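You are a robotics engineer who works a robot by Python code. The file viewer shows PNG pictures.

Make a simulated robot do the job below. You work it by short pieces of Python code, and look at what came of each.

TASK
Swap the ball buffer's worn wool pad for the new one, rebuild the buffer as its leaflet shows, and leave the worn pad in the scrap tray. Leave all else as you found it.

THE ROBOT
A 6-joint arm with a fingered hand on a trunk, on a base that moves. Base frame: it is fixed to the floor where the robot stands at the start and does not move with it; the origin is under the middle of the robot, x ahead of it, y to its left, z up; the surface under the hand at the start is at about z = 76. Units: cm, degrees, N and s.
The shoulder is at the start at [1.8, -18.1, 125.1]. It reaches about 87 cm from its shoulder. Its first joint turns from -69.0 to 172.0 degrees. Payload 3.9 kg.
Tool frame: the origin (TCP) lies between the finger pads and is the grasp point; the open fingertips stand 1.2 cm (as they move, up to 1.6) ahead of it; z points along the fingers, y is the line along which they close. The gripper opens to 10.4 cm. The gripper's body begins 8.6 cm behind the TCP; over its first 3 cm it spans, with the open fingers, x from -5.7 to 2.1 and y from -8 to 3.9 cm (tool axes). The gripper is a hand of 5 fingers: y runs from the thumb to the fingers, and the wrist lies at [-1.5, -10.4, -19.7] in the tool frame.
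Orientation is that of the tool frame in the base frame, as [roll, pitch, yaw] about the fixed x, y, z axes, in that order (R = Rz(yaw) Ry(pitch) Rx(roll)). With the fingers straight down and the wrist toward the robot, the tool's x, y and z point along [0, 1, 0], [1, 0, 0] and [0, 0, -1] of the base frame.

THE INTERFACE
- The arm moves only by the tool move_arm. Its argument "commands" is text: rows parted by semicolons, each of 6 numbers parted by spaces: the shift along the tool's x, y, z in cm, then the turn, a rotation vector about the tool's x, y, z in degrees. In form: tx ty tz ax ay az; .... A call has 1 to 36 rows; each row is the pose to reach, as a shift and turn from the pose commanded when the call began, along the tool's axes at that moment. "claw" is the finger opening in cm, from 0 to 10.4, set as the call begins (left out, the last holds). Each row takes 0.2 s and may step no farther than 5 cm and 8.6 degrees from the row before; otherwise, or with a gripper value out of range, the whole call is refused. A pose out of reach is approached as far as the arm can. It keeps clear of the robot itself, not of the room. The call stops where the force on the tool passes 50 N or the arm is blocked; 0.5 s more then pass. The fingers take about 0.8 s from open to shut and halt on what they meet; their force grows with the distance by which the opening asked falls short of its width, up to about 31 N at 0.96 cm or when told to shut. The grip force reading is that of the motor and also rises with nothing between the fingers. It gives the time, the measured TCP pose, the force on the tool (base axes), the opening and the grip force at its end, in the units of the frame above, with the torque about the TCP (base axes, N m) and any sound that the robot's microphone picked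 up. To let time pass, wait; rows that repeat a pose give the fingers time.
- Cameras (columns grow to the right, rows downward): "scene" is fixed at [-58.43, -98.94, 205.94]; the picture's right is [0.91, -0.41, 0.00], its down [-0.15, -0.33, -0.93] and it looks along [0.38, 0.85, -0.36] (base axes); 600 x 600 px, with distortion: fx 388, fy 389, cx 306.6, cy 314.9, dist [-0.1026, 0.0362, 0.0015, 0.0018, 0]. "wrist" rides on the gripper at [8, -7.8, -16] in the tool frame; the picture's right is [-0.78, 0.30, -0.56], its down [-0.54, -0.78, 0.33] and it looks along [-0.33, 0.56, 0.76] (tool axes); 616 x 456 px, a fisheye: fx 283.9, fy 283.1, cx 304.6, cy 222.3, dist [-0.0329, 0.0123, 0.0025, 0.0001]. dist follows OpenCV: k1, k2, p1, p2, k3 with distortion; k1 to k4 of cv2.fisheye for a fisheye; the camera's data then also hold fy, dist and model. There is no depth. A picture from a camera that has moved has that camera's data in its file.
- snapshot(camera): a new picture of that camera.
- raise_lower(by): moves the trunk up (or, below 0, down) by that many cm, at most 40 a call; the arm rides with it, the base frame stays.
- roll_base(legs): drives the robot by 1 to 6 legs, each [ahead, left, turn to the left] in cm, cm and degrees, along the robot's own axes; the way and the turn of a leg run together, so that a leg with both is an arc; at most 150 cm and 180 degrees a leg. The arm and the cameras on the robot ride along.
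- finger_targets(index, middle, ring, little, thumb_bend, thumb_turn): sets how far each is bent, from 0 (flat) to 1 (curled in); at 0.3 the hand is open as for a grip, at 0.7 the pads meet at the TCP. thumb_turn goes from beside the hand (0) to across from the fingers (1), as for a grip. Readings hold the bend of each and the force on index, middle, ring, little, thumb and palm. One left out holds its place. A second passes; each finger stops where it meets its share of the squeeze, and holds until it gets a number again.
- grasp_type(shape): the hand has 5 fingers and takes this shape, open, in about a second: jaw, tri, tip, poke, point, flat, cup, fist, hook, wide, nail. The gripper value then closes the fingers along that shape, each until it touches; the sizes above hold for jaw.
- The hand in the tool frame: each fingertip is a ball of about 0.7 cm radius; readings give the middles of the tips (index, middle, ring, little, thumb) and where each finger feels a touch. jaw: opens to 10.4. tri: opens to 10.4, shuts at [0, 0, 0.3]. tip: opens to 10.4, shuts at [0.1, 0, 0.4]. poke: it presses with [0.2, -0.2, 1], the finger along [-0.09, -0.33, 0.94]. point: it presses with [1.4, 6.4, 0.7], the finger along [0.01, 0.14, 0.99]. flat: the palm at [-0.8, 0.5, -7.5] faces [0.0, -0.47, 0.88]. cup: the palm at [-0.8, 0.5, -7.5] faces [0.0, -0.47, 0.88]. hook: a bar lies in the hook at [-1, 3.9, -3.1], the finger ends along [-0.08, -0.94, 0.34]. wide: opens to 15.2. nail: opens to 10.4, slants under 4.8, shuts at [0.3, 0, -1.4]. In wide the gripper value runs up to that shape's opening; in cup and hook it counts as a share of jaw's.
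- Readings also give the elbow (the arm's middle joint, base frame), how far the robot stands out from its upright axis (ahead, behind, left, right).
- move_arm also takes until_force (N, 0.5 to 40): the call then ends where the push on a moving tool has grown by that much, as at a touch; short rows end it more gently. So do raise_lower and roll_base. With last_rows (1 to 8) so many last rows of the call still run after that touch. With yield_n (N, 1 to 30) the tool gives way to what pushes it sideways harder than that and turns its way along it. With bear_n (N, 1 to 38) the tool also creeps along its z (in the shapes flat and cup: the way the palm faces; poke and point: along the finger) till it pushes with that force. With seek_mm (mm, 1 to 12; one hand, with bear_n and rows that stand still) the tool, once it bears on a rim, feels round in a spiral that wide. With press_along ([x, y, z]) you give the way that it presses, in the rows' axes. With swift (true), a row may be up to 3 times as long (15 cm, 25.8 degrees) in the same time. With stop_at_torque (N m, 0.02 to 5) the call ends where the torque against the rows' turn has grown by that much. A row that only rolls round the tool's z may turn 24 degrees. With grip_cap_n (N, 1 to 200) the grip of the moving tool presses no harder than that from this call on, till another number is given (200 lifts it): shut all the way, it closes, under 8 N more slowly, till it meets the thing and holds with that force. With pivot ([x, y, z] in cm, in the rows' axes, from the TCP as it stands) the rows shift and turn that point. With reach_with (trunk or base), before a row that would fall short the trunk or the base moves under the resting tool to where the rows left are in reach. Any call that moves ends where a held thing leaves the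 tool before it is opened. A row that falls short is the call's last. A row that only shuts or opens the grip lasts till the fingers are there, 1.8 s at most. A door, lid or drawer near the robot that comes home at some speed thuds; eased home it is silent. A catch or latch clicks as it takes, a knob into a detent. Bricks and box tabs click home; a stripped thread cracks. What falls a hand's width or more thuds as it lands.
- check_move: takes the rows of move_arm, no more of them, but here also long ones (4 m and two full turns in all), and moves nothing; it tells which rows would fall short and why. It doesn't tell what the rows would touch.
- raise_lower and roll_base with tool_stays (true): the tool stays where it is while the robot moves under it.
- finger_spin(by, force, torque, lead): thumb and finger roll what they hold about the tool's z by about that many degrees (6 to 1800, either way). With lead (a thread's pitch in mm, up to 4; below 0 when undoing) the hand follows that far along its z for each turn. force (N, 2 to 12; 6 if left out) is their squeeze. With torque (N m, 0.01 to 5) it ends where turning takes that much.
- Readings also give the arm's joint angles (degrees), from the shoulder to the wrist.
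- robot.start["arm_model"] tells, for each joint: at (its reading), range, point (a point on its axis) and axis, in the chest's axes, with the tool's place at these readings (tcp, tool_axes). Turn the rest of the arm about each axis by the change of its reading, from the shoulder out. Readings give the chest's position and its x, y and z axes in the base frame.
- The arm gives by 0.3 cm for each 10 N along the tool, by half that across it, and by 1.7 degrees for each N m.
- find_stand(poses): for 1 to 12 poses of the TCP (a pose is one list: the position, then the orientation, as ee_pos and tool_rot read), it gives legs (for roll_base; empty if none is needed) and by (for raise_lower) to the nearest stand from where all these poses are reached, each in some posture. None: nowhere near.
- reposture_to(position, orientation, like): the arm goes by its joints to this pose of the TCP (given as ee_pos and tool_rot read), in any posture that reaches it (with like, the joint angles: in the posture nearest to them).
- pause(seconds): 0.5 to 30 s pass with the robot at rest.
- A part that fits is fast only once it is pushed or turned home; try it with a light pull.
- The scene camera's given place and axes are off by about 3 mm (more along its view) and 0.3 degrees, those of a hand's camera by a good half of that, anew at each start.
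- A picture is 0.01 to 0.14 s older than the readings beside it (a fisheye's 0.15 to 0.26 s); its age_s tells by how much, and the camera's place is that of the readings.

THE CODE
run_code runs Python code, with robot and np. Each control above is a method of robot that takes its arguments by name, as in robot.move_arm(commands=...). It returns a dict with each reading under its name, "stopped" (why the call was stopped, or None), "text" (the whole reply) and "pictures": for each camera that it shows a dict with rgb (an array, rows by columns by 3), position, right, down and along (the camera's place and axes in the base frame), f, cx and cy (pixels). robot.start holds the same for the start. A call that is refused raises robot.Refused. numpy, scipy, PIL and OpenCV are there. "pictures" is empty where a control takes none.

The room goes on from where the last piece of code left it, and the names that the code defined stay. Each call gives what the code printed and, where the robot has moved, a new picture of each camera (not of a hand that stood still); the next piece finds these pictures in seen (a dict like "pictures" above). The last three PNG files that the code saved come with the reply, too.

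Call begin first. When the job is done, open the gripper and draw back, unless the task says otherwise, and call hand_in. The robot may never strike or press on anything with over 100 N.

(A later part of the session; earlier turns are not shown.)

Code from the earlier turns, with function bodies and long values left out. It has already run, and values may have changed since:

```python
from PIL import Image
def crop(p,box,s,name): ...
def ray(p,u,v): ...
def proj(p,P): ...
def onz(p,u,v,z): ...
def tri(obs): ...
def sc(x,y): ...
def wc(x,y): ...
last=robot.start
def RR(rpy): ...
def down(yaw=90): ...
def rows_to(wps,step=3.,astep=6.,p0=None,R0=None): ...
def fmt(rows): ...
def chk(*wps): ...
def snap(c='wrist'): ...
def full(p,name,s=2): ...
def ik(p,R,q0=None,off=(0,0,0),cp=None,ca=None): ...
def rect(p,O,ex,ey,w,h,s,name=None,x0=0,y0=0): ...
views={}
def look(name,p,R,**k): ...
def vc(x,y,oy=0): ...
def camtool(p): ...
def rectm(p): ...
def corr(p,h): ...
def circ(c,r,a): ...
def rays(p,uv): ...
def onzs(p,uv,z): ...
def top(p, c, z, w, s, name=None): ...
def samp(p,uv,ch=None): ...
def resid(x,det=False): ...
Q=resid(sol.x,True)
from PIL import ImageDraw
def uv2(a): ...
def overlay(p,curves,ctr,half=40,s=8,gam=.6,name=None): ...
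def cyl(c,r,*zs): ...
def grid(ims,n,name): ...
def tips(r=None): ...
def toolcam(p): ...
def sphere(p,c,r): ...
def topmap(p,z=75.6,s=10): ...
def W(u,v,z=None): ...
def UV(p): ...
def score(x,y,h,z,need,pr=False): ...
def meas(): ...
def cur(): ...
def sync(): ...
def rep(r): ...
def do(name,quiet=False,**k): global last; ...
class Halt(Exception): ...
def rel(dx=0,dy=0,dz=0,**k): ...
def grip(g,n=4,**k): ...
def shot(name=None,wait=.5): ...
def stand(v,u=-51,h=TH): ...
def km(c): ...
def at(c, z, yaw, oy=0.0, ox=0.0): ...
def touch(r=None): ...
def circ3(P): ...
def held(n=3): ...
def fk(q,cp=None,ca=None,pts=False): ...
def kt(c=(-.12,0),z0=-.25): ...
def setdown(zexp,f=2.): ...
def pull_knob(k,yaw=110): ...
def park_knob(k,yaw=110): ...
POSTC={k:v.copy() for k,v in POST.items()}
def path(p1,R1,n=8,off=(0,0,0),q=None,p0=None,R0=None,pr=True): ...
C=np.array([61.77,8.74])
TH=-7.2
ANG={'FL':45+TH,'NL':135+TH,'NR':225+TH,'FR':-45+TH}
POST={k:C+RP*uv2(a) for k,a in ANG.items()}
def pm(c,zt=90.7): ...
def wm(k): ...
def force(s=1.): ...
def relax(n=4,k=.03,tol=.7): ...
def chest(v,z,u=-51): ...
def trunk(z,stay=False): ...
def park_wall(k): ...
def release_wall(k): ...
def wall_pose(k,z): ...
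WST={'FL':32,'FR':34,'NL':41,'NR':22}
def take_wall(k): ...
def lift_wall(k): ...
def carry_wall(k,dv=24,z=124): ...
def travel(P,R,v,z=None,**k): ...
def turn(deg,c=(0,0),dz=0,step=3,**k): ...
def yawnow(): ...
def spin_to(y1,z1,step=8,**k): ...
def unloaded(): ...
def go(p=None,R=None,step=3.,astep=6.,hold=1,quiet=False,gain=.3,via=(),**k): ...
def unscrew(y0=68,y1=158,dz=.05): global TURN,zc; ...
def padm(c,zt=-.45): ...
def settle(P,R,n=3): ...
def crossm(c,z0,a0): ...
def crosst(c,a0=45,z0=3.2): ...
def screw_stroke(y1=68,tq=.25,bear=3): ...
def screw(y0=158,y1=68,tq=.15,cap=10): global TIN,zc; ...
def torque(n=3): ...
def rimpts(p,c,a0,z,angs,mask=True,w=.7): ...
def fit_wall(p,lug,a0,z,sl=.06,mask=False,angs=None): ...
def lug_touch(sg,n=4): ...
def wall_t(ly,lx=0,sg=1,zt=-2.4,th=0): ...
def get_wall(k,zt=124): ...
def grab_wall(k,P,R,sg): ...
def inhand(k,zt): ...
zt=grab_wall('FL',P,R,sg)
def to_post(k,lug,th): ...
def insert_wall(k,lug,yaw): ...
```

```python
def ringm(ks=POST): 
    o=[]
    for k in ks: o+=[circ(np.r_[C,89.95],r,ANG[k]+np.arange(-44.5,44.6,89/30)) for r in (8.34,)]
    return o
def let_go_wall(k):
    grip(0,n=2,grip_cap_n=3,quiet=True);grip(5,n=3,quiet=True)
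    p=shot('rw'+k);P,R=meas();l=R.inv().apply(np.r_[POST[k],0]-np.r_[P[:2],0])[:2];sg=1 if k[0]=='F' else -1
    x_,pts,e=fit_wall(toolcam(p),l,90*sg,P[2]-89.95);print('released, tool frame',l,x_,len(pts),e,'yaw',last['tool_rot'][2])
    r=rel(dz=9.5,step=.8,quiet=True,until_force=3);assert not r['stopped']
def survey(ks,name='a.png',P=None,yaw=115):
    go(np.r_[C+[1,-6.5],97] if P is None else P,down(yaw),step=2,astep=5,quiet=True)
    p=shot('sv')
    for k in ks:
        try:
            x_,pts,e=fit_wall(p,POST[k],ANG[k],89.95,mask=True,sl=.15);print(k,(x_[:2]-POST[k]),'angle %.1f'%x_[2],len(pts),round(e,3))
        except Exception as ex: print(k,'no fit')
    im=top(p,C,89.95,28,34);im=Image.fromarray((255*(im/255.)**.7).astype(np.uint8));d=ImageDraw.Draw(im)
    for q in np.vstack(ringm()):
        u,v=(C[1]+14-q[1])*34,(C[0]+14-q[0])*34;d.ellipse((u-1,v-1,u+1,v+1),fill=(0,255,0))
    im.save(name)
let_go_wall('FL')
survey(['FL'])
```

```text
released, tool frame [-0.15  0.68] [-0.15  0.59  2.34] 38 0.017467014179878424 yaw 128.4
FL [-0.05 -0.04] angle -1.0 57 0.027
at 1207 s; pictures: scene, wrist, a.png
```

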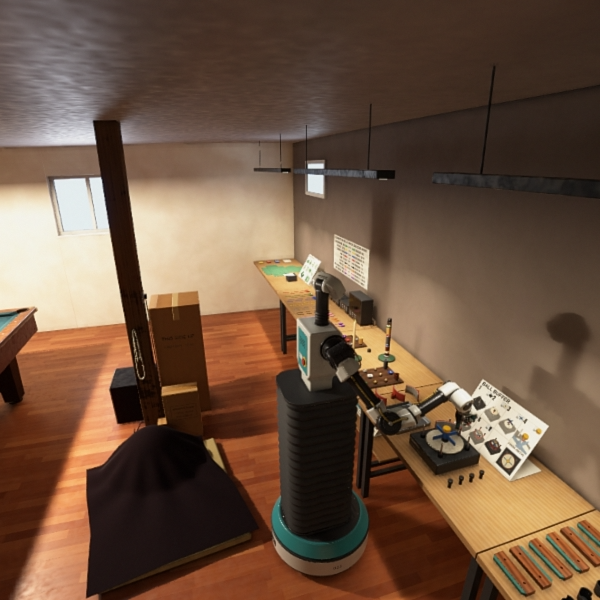

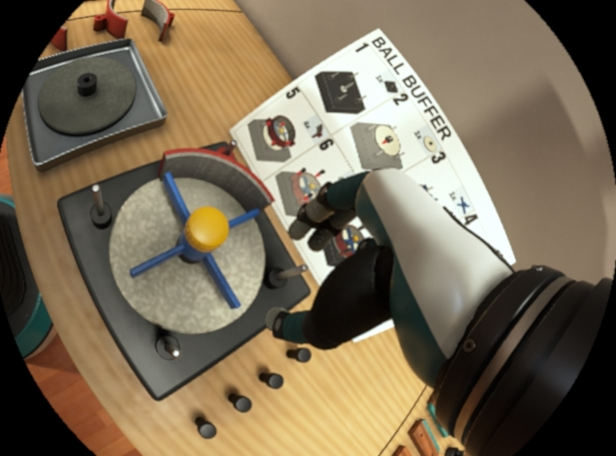

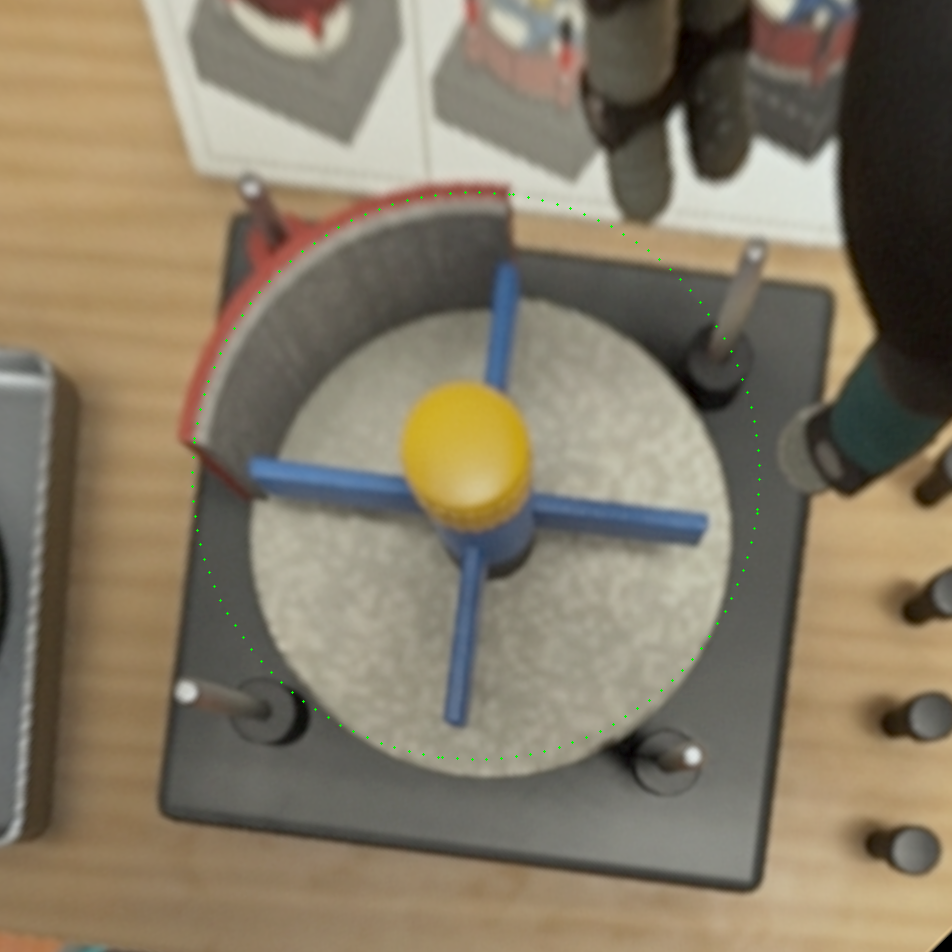

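```python
P,R,sg=get_wall('NR',130)
zt=grab_wall('NR',P,R,sg)
x=inhand('NR',zt)
```

```text
base [20.91, 89.24, -6.2] tcp [64.63, 59.87, 96.9] None
on bench [56.81 60.79 -1.46] 31 0.009357804234408906 [57.2  60.79]
[ 0.1  -0.43  0.12] [[1.0, 1.76, 0.33], [-0.95, 1.59, 0.31], None, None, [0.08, -1.86, 0.28]] [7.2, 5.5, 0.1, 0.0, 12.2, 0.1] [57.92 60.8  78.6 ]
touch [ 0.27 -0.8 ] fit [ 0.27 -0.86  3.29] 36 0.01064785730040707
at 1229 s; pictures: scene, wrist, a.png
```

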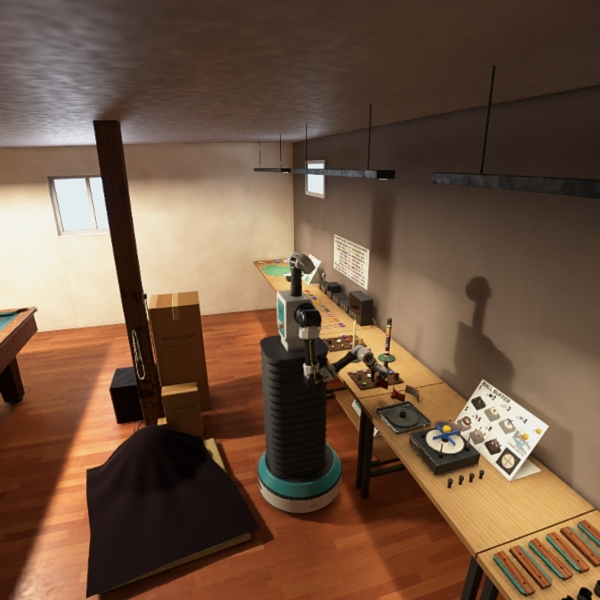

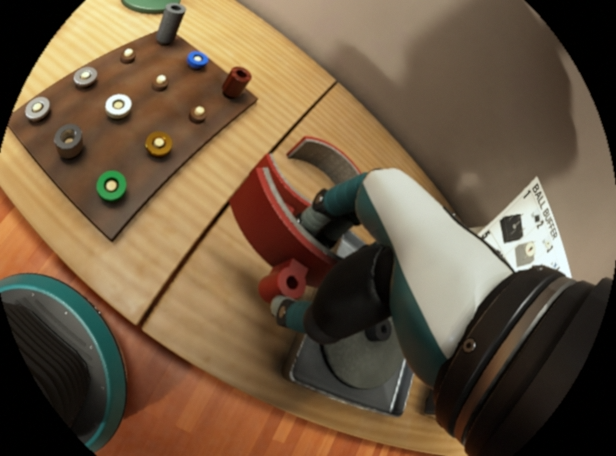

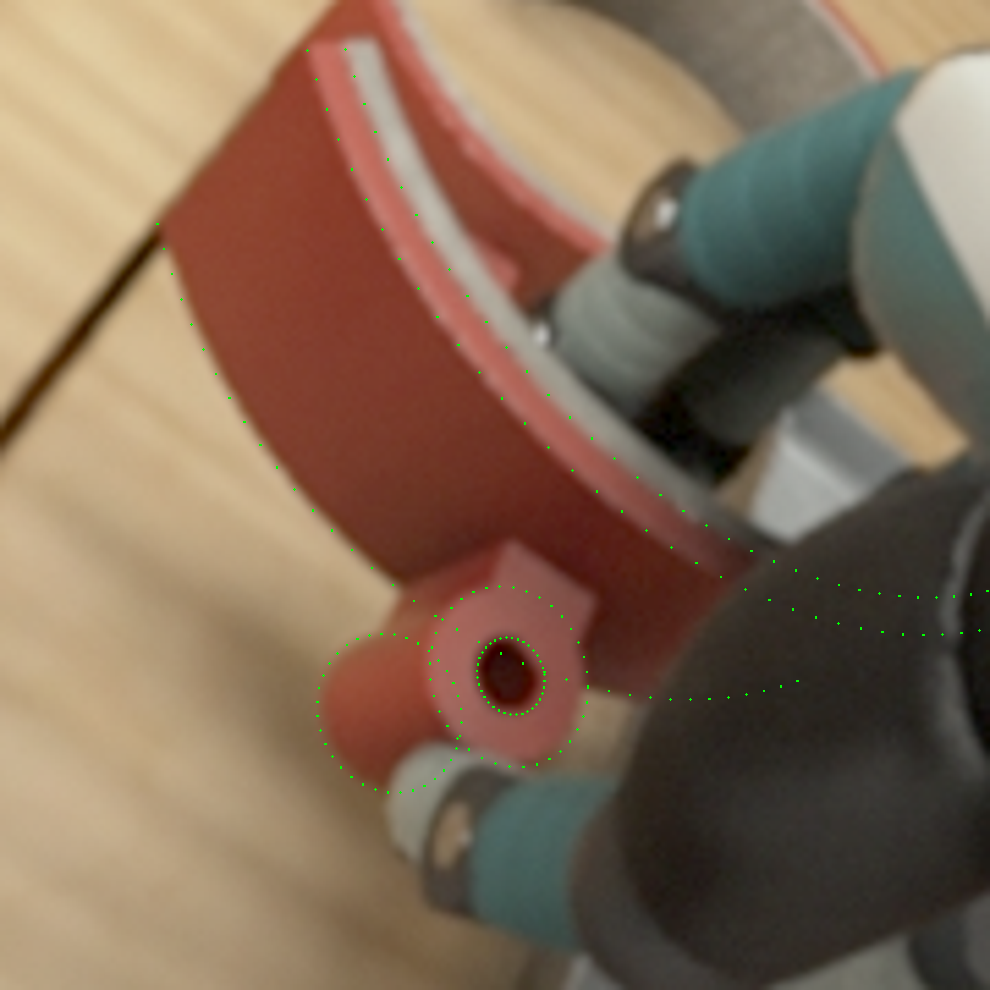

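```python
yaw=to_post('NR',(.27,-.82),2.7)
x=inhand('NR',zt)
```

```text
base [13.12, 37.18, -6.2] tcp [53.78, 3.14, 97.0] None
touch [ 0.28 -0.79] fit [ 0.28 -0.85  3.17] 33 0.011614808003693779
at 1242 s; pictures: scene, wrist, a.png
```

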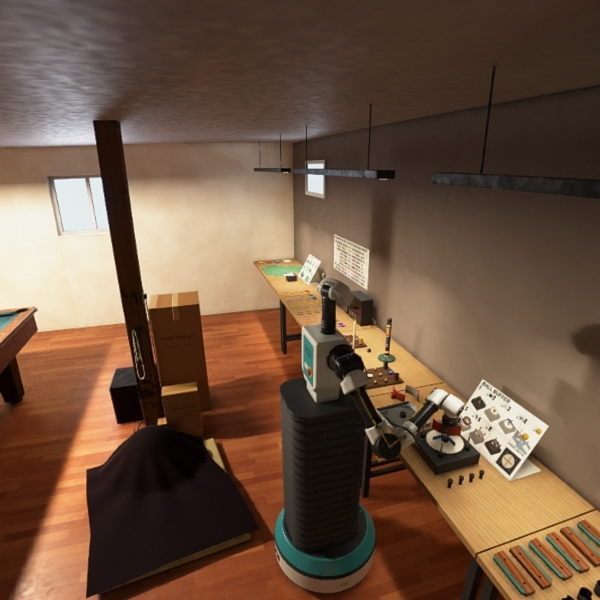

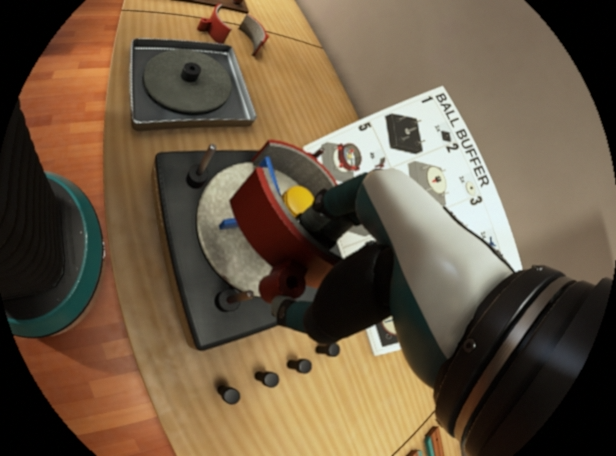

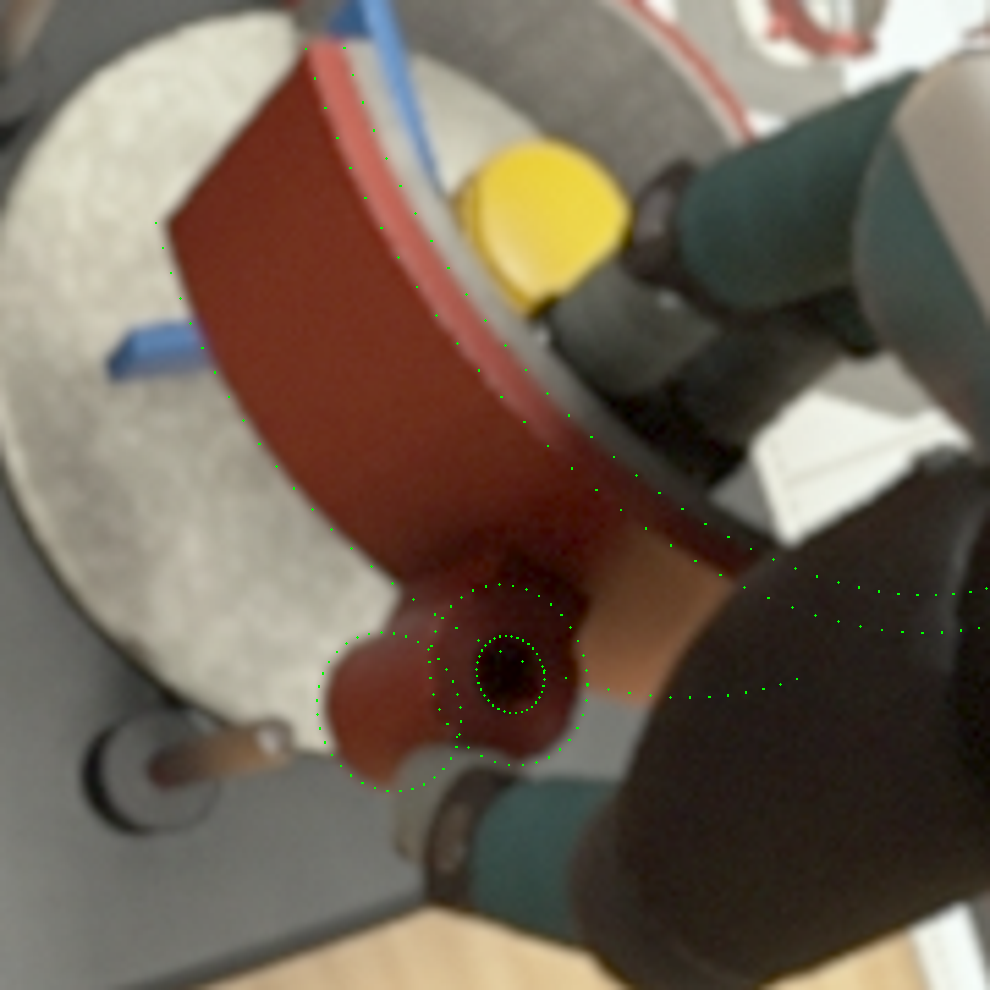

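```python
ok=insert_wall('NR',(.25,-.8),130.5);print(ok)
if ok and last['ee_pos'][2]<87.75:
    let_go_wall('NR');survey(['FL','NR'])
```

```text
pos [54.3, 2.74, 93.0] rot [180.0, 0.0, 130.8] F [0.7, 1.0, 1.3] T [-0.01, 0.01, -0.03] gap 2.89 ff [7.5, 5.8, 0.0, 0.0, 12.8, 0.1] stop stopped in row 16: the force on the tool changed by as much as was asked; the commanded pose now lies on the row's line, as far along as the tool got
   >> stopped in row 16: the force on the tool changed by as much as was asked; the commanded pose now lies on the row's line, as far along as the tool got
[-0.15 -0.14  0.31]
False
at 1249 s; pictures: scene, wrist
```

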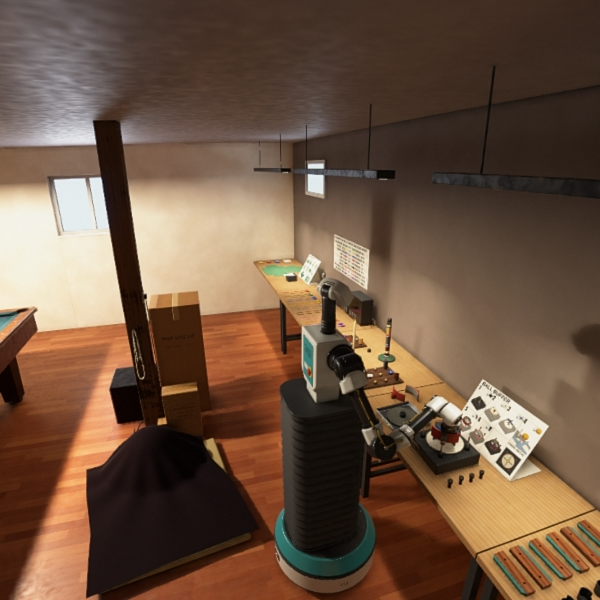

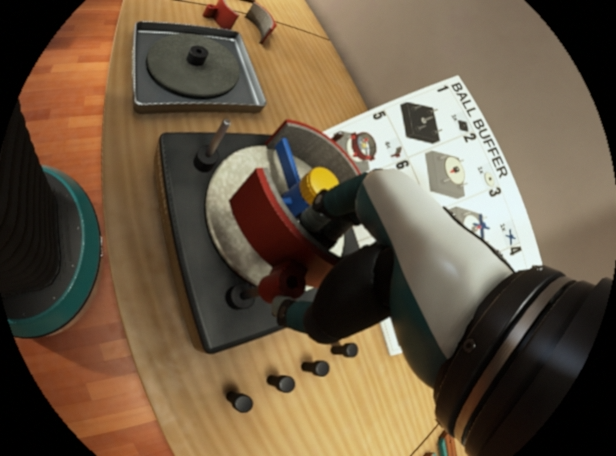

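```python
lug=lug_touch(-1);print(lug,last['ee_pos'],cur()[0],force())
p=shot('miss');tc=toolcam(p);z=last['ee_pos'][2]
l=(.27,-.82)
overlay(tc,cyl(l,1.1,zt+1.85,zt+4.95)+cyl(l,.4,z-85.0,z-88)+cyl(l,1.2,z-85.0),(265,290),45,11,name='a.png');
```

```text
[ 0.36 -0.8 ] [54.3, 2.75, 93.0] [54.29  2.67 92.96] [-0.22 -0.25  0.02]
at 1253 s; pictures: scene, wrist, a.png
```

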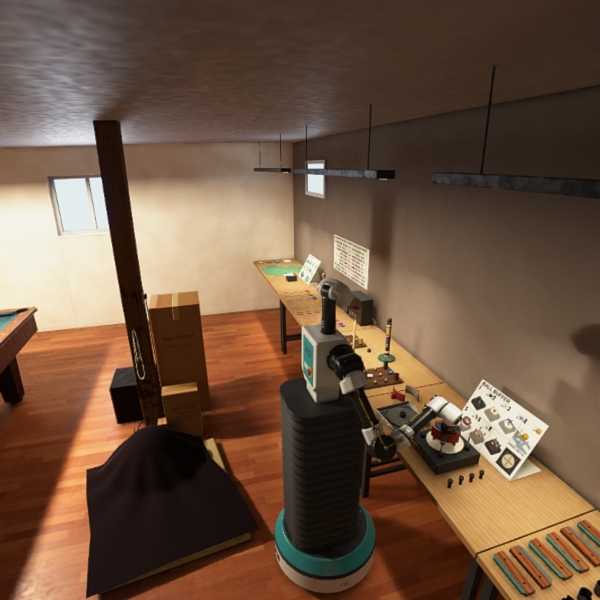

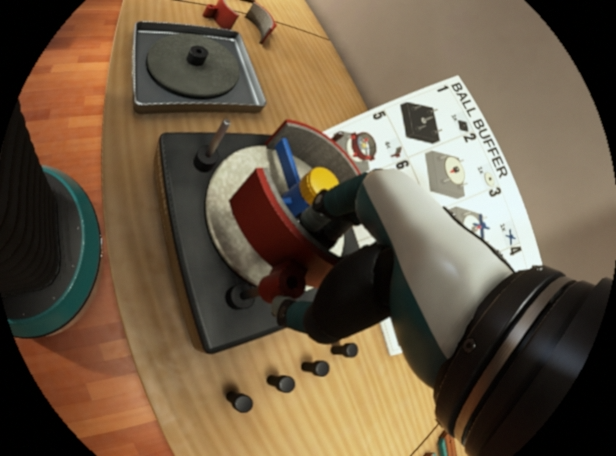

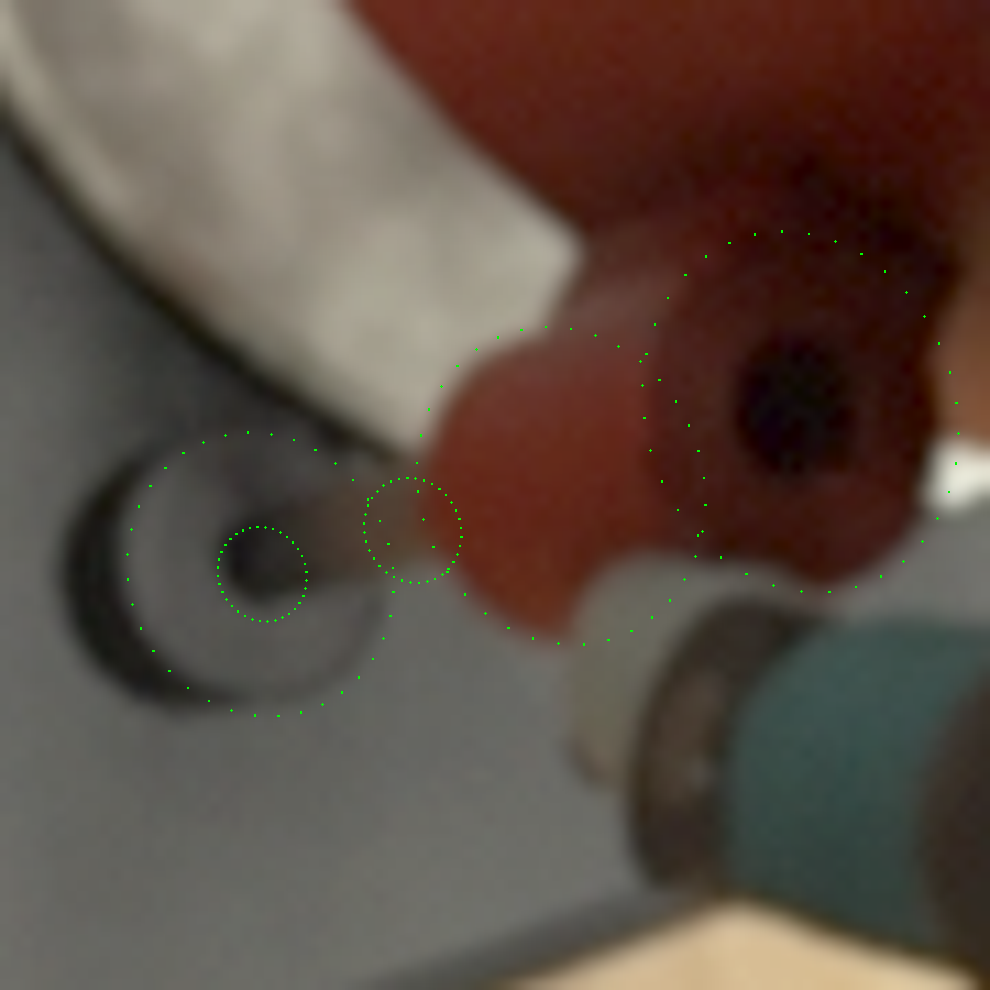

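```python
def finish_wall():
    xy=cur()[0][:2]
    r=go(np.r_[xy,92],None,step=.1,until_force=3,hold=0,gain=.15);F=force();print(F)
    if r['stopped']: return False
    r=go(np.r_[xy,88.2],None,step=.2,until_force=4,hold=0,gain=.15);F=force();print(F)
    if r['stopped']: return False
    r=go(np.r_[xy,86.9],None,step=.08,until_force=5,hold=0,gain=.15);F=force();print(F,last['ee_pos'])
    return True
rel(dz=.5,quiet=True,gain=0);rel(.04,.17,0,quiet=True,gain=0)
ok=finish_wall();print(ok)
if ok and last['ee_pos'][2]<87.75:
    let_go_wall('NR');survey(['FL','NR'])
```

```text
pos [54.39, 2.74, 91.97] rot [179.9, 0.1, 130.8] F [0.7, 1.2, 0.6] T [-0.01, 0.0, 0.0] gap 2.89 ff [7.9, 6.4, 0.0, 0.0, 12.1, 0.0] stop None
[ 1.3   0.66 -0.04]
pos [54.39, 2.86, 88.05] rot [180.0, 0.0, 130.8] F [1.2, -1.2, -0.5] T [-0.01, 0.0, 0.01] gap 2.89 ff [7.8, 5.8, 0.0, 0.0, 12.4, 0.0] stop None
[ 0.87 -0.76 -0.57]
pos [54.33, 2.82, 87.36] rot [180.0, 0.0, 130.8] F [1.3, 0.0, 0.1] T [-0.01, 0.01, 0.03] gap 2.92 ff [8.0, 5.9, 0.1, 0.0, 12.7, 0.1] stop stopped in row 15: the force on the tool changed by as much as was asked; the commanded pose now lies on the row's line, as far along as the tool got
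   >> stopped in row 15: the force on the tool changed by as much as was asked; the commanded pose now lies on the row's line, as far along as the tool got
[ 1.52 -0.61  0.47] [54.34, 2.83, 87.36]
True
released, tool frame [ 0.12 -0.93] [ 0.12 -0.86  1.15] 36 0.029736606191393088 yaw 130.8
FL [0.24 0.13] angle -0.3 57 0.024
NR [0.28 0.14] angle 0.5 57 0.011
at 1278 s; pictures: scene, wrist, a.png
```

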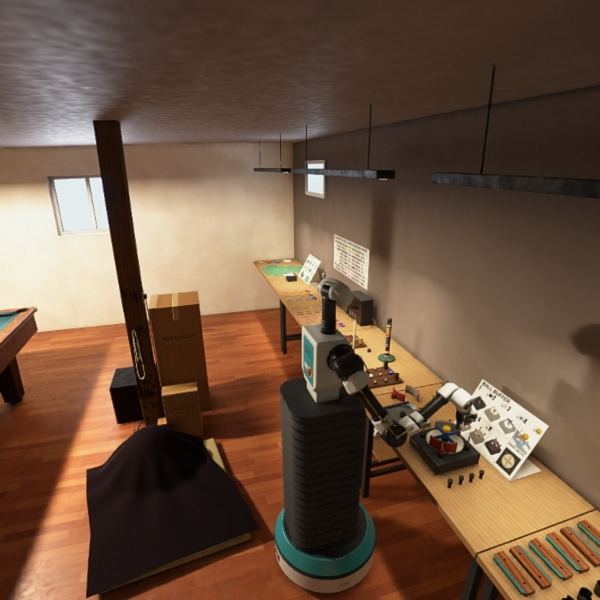

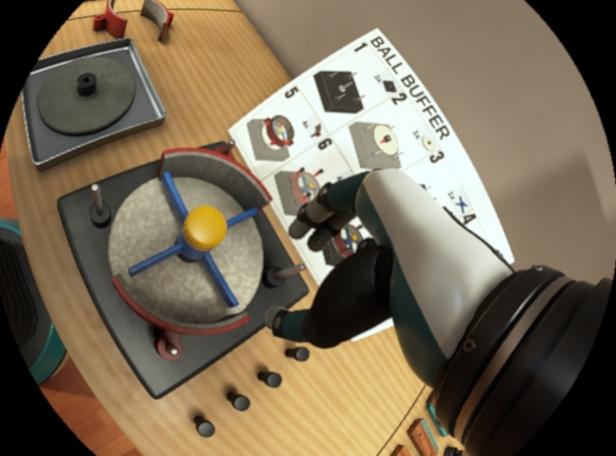

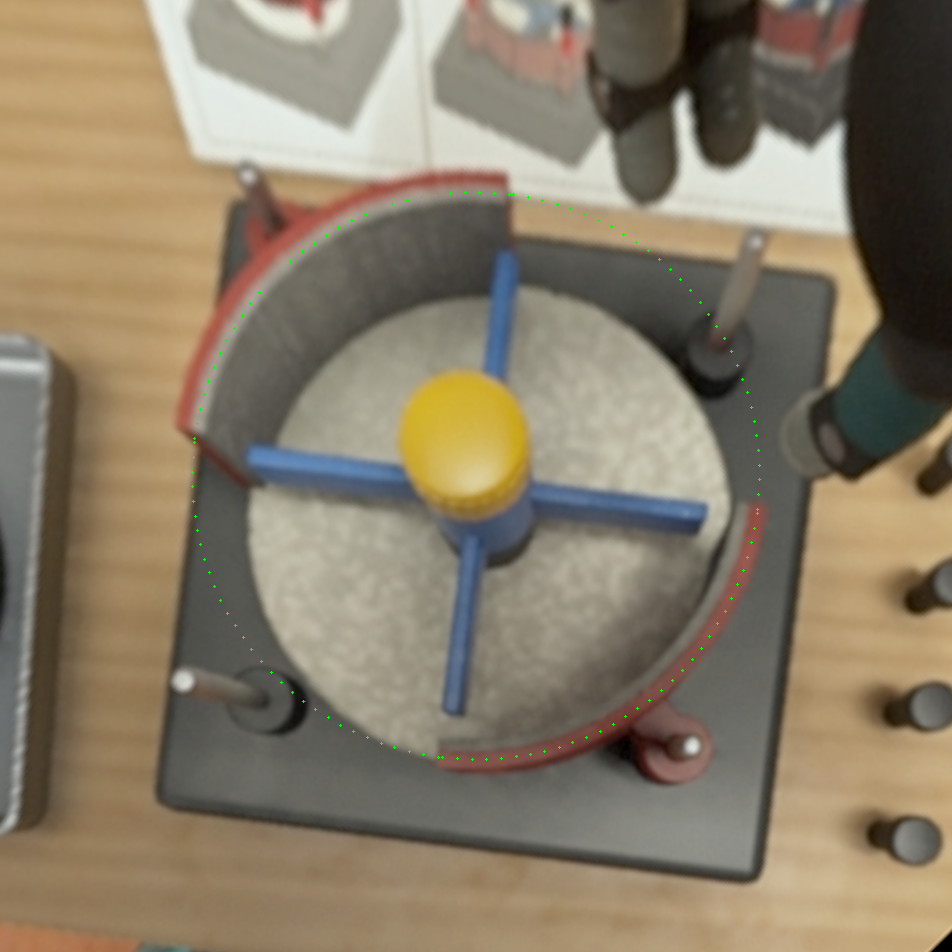

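```python
P,R,sg=get_wall('FR',124)
zt=grab_wall('FR',P,R,sg)
x=inhand('FR',zt)
yaw=to_post('FR',(x[0],.56),x[2]-.8)
x=inhand('FR',zt)
```

```text
base [20.84, 88.32, -6.4] tcp [75.8, 57.03, 97.09] None
on bench [84.64 56.23 -0.  ] 25 0.009563435515744801 [84.35 56.23]
[ 0.01  0.17 -0.12] [[0.63, 1.43, 0.38], [-0.81, 1.46, 0.33], None, None, [0.05, -1.67, 0.28]] [6.7, 5.7, 0.0, 0.0, 12.8, 0.1] [83.71 56.24 78.59]
touch [-0.08  0.62] fit [-0.08  0.95 -1.19] 37 0.03288721069511045
base [15.82, 49.4, -6.7] tcp [67.32, 1.08, 97.12] None
touch [-0.06  0.64] fit [-0.06  0.9  -0.56] 35 0.02019003797135026
at 1317 s; pictures: scene, wrist, a.png
```

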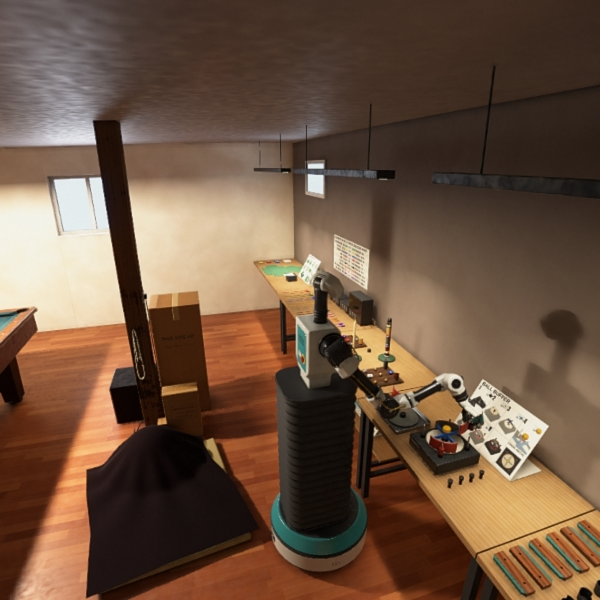

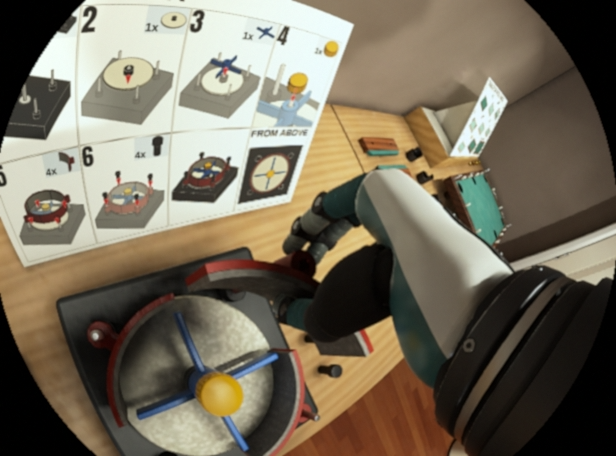

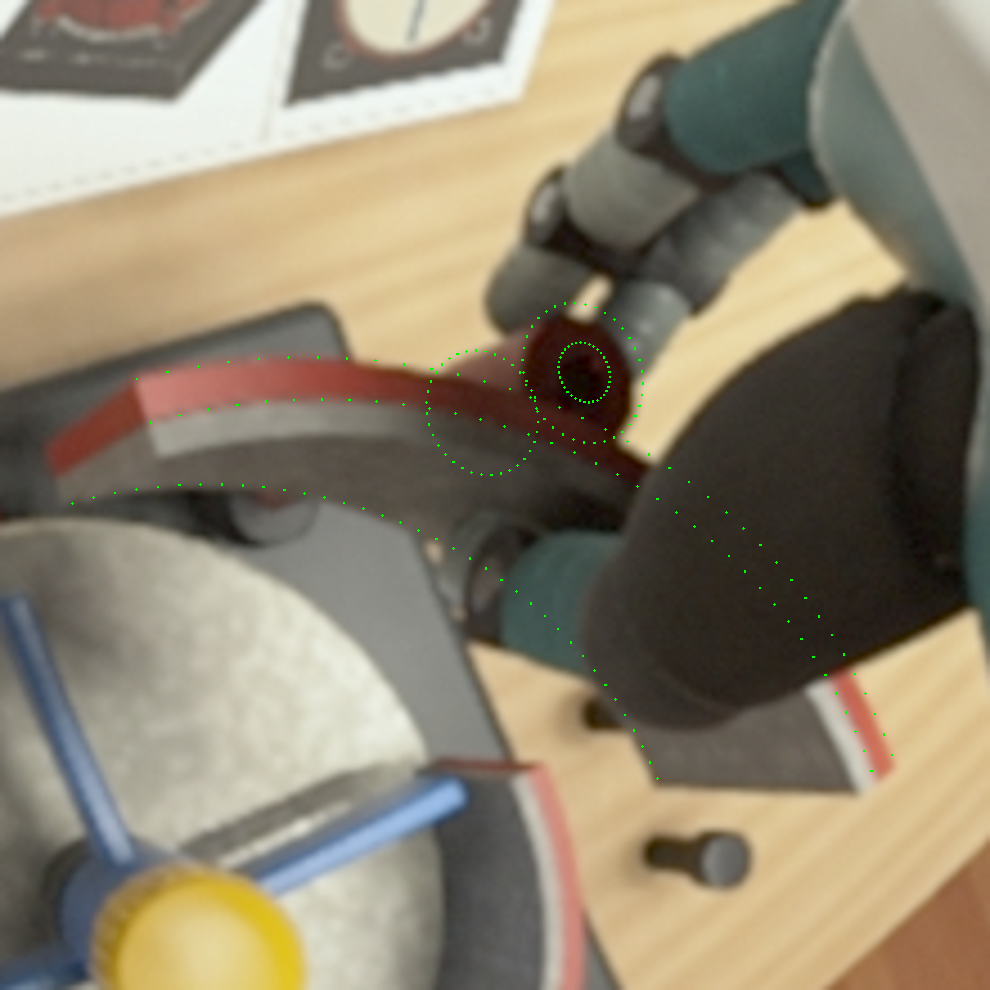

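```python
ok=insert_wall('FR',(-.06,.67),36.3);print(ok)
```

```text
pos [67.81, 1.14, 92.23] rot [-179.9, -0.1, 36.3] F [1.5, -0.6, 0.6] T [-0.02, 0.01, -0.02] gap 2.4 ff [7.4, 6.2, 0.0, 0.1, 12.6, 0.0] stop None
[1.99 0.47 0.58]
pos [67.88, 1.02, 91.61] rot [-179.8, -0.1, 36.3] F [3.3, 1.3, 1.6] T [0.0, 0.05, 0.03] gap 2.51 ff [8.9, 6.9, 0.0, 0.0, 13.5, 0.0] stop stopped in row 5: the force on the tool changed by as much as was asked; the commanded pose now lies on the row's line, as far along as the tool got
   >> stopped in row 5: the force on the tool changed by as much as was asked; the commanded pose now lies on the row's line, as far along as the tool got
[4.16 1.51 0.51]
False
at 1328 s; pictures: scene, wrist
```

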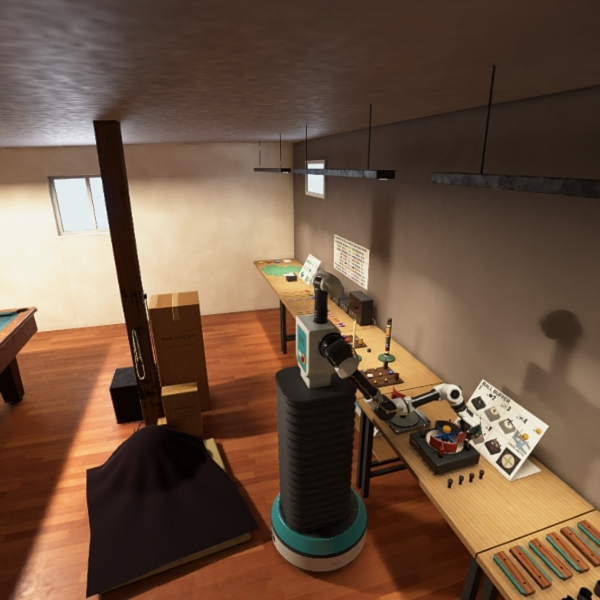

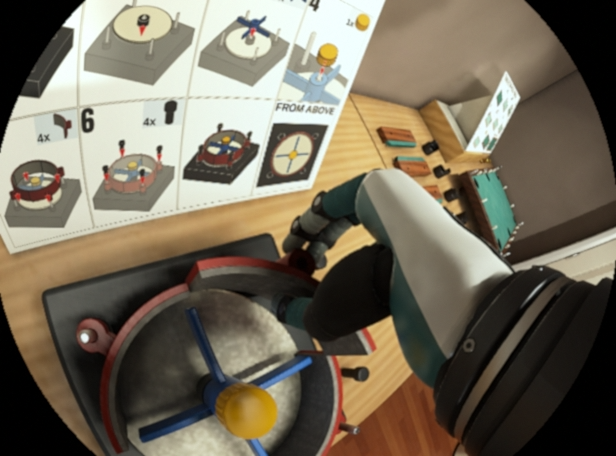

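```python
relax(n=4,k=.03,tol=1.)
def down_relaxed(z1,f=4,step=.2):
    for i in range(5):
        r=go(np.r_[cur()[0][:2],z1],None,step=step,until_force=f,hold=0,gain=.1,quiet=True);F=force();print(last['ee_pos'],F)
        if not r['stopped']: return True
        if np.hypot(*F[:2])<1.5: return False
        relax(n=3,tol=1.)
    return False
ok=down_relaxed(88.2);print(ok)
if ok:
    r=go(np.r_[cur()[0][:2],86.9],None,step=.08,until_force=6,hold=0,gain=.15);print(force(),last['ee_pos'])
```

```text
relaxed 3 [ 0.51 -0.27 -0.57]
[67.98, 1.14, 88.22] [ 0.79  0.29 -0.6 ]
True
pos [67.97, 1.09, 87.33] rot [-179.8, -0.1, 36.4] F [0.0, 0.4, 1.9] T [-0.03, -0.03, -0.01] gap 2.56 ff [8.7, 7.0, 0.0, 0.0, 12.6, 0.0] stop stopped in row 17: the force on the tool changed by as much as was asked; the commanded pose now lies on the row's line, as far along as the tool got
   >> stopped in row 17: the force on the tool changed by as much as was asked; the commanded pose now lies on the row's line, as far along as the tool got
[-0.16 -0.68  0.73] [67.96, 1.1, 87.33]
at 1345 s; pictures: scene, wrist
```

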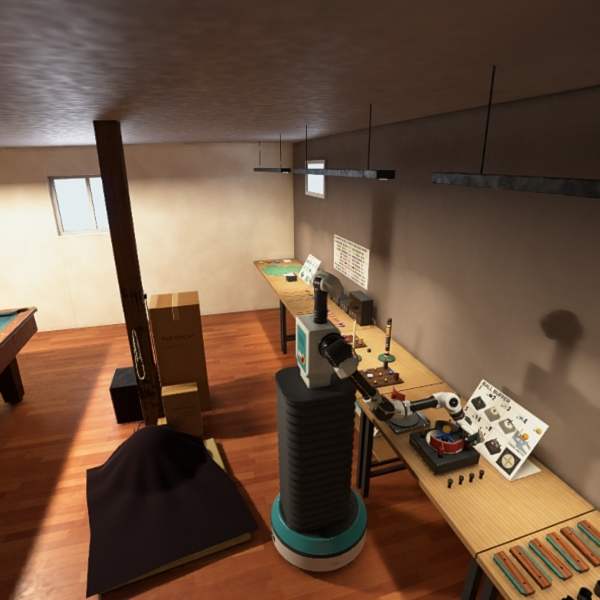

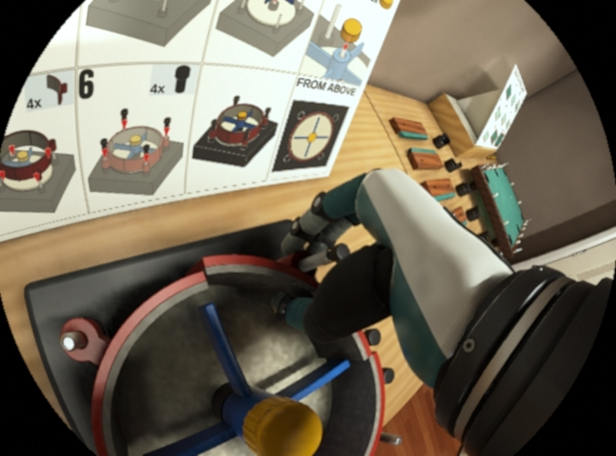

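```python
let_go_wall('FR');survey(['FL','NR','FR'])
```

```text
released, tool frame [-0.02  0.81] [-0.02  0.74  2.6 ] 35 0.015512517875907704 yaw 36.4
FL [0.06 0.05] angle -0.1 57 0.018
NR [0.14 0.09] angle -1.1 57 0.009
FR [ 0.04 -0.07] angle -4.7 21 0.016
at 1357 s; pictures: scene, wrist, a.png
```

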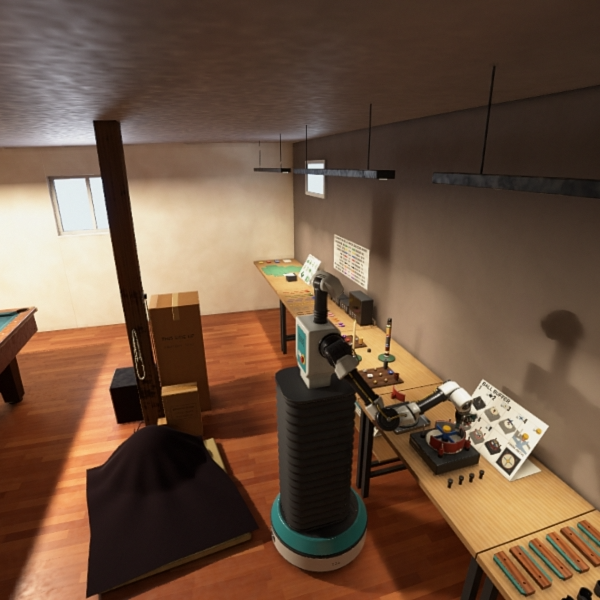

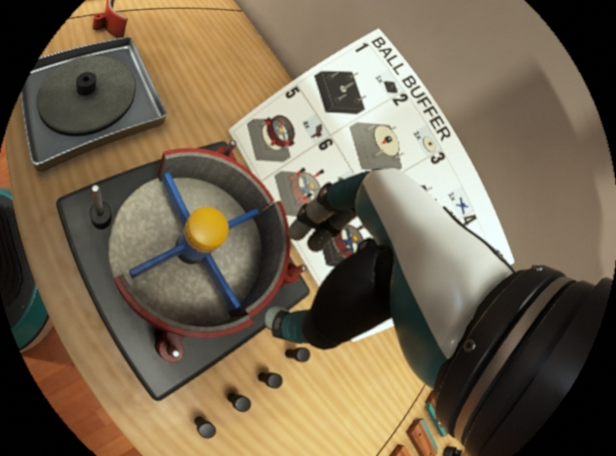

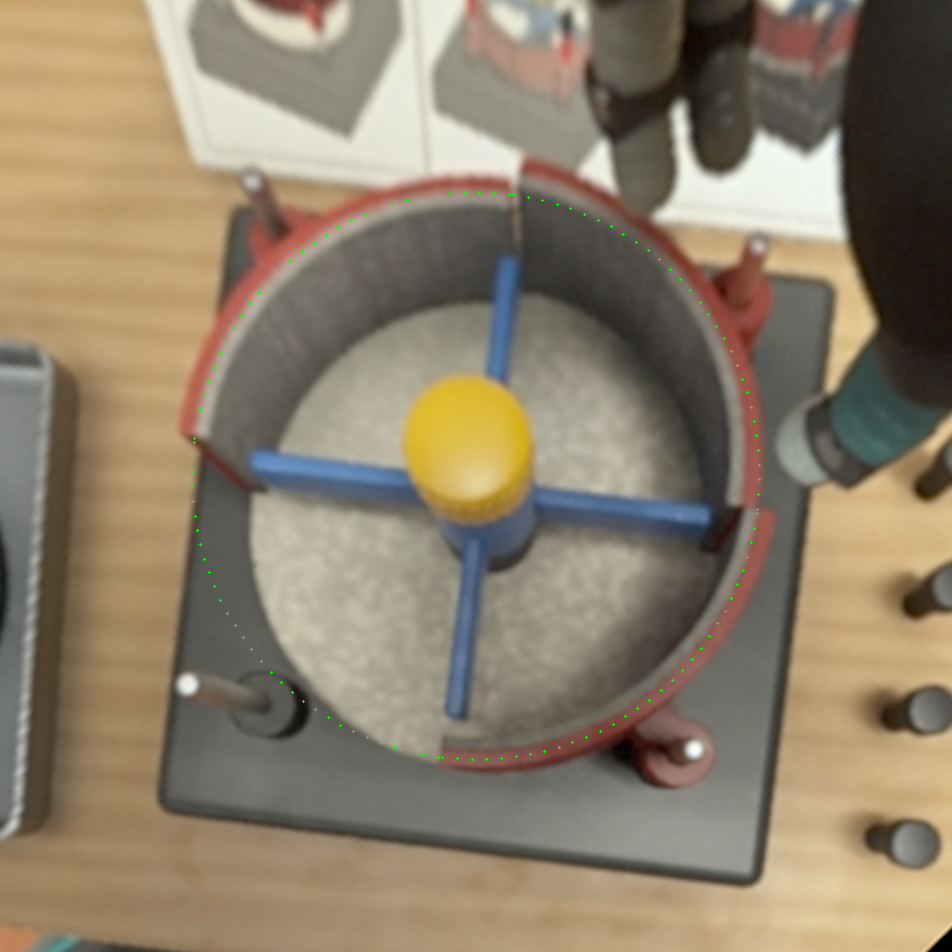

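```python
P,R,sg=get_wall('NL',127)
P=P+np.r_[.2*uv2(90),0]
zt=grab_wall('NL',P,R,sg)
x=inhand('NL',zt)
yaw=to_post('NL',(x[0],-.8),x[2])
x=inhand('NL',zt)
```

```text
base [20.11, 90.17, -6.7] tcp [68.8, 59.77, 97.13] None
on bench [68.92 59.23 -0.77] 30 0.010428898380538391 [69.03 59.23]
[ 0.05  0.09 -0.11] [[1.07, 1.59, 0.4], [-0.94, 1.47, 0.42], None, None, [0.16, -2.0, 0.35]] [7.7, 5.5, 0.1, 0.0, 12.8, 0.0] [69.75 59.44 78.54]
touch [ 0.52 -0.89] fit [ 0.52 -0.88  3.84] 37 0.007158993853218989
base [16.25, 55.72, -6.9] tcp [56.11, 16.54, 97.2] None
touch [ 0.51 -0.89] fit [ 0.5  -0.86  4.91] 25 0.02028147934728491
at 1391 s; pictures: scene, wrist, a.png
```

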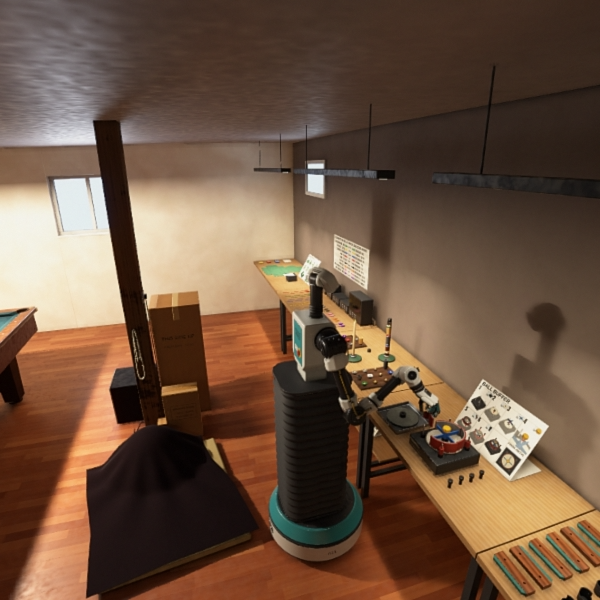

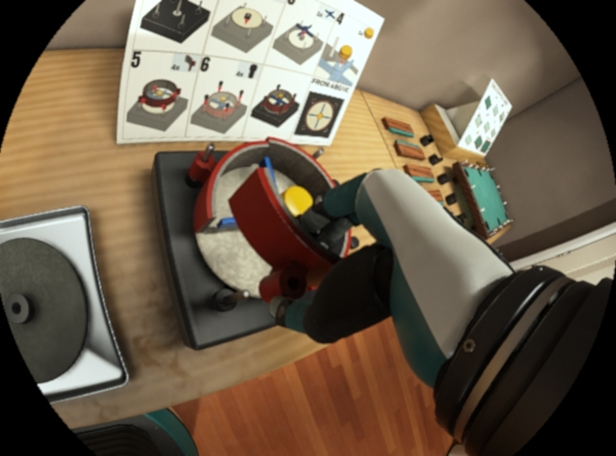

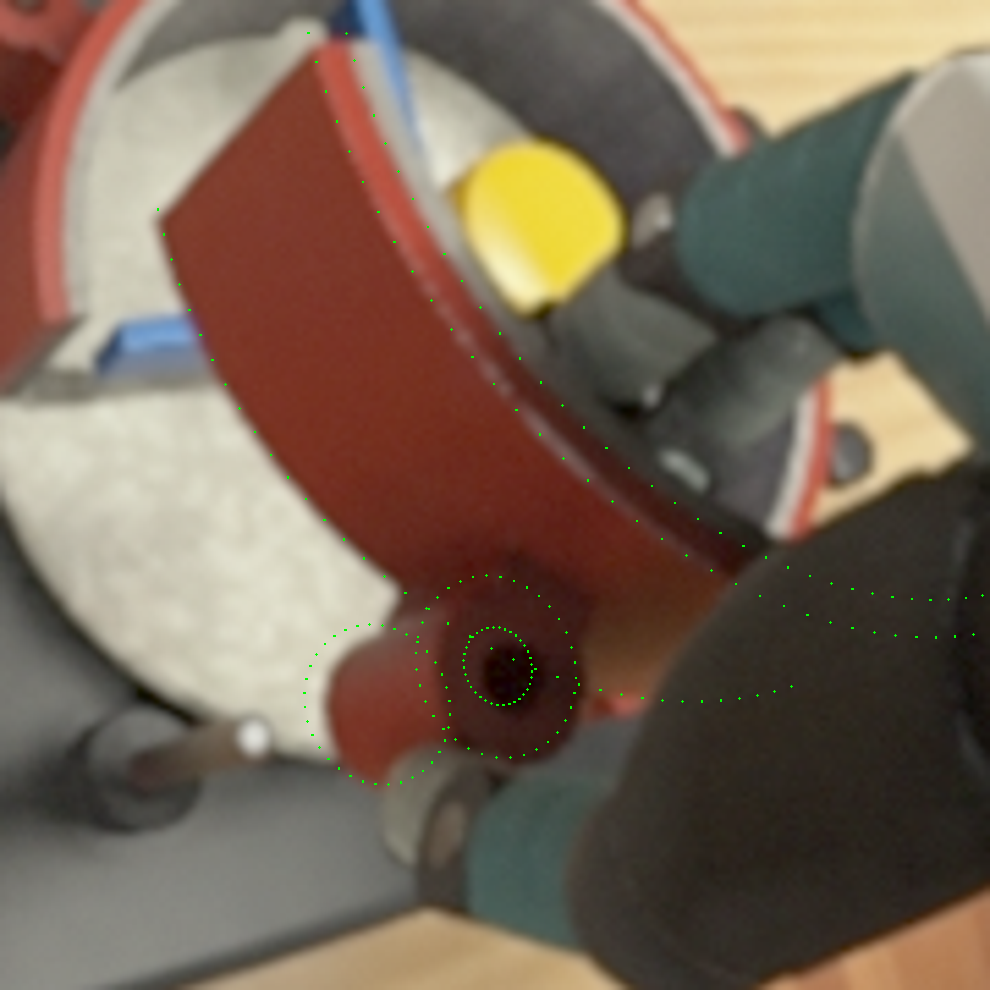

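```python
l=np.array([.24,-.84])
x_,pts,e=fit_wall(toolcam(views['ihNL']),l,-90,zt,sl=.02);print(x_)
yaw=37.8+x_[2]-.3
P=at(POST['NL']+[.08,.06],94.2,yaw,l[1],l[0]);settle(P,down(yaw),3)
p=shot('al');tc=toolcam(p);z=cur()[0][2]
overlay(tc,cyl(l,1.08,zt+1.85,zt+4.95)+cyl(l,.4,z-85.0,z-88,z-90.5)+cyl(l,1.2,z-85.0),(265,290),45,11,name='a.png');
```

```text
[ 0.24 -0.86  3.28]
at 1394 s; pictures: scene, wrist, a.png
```

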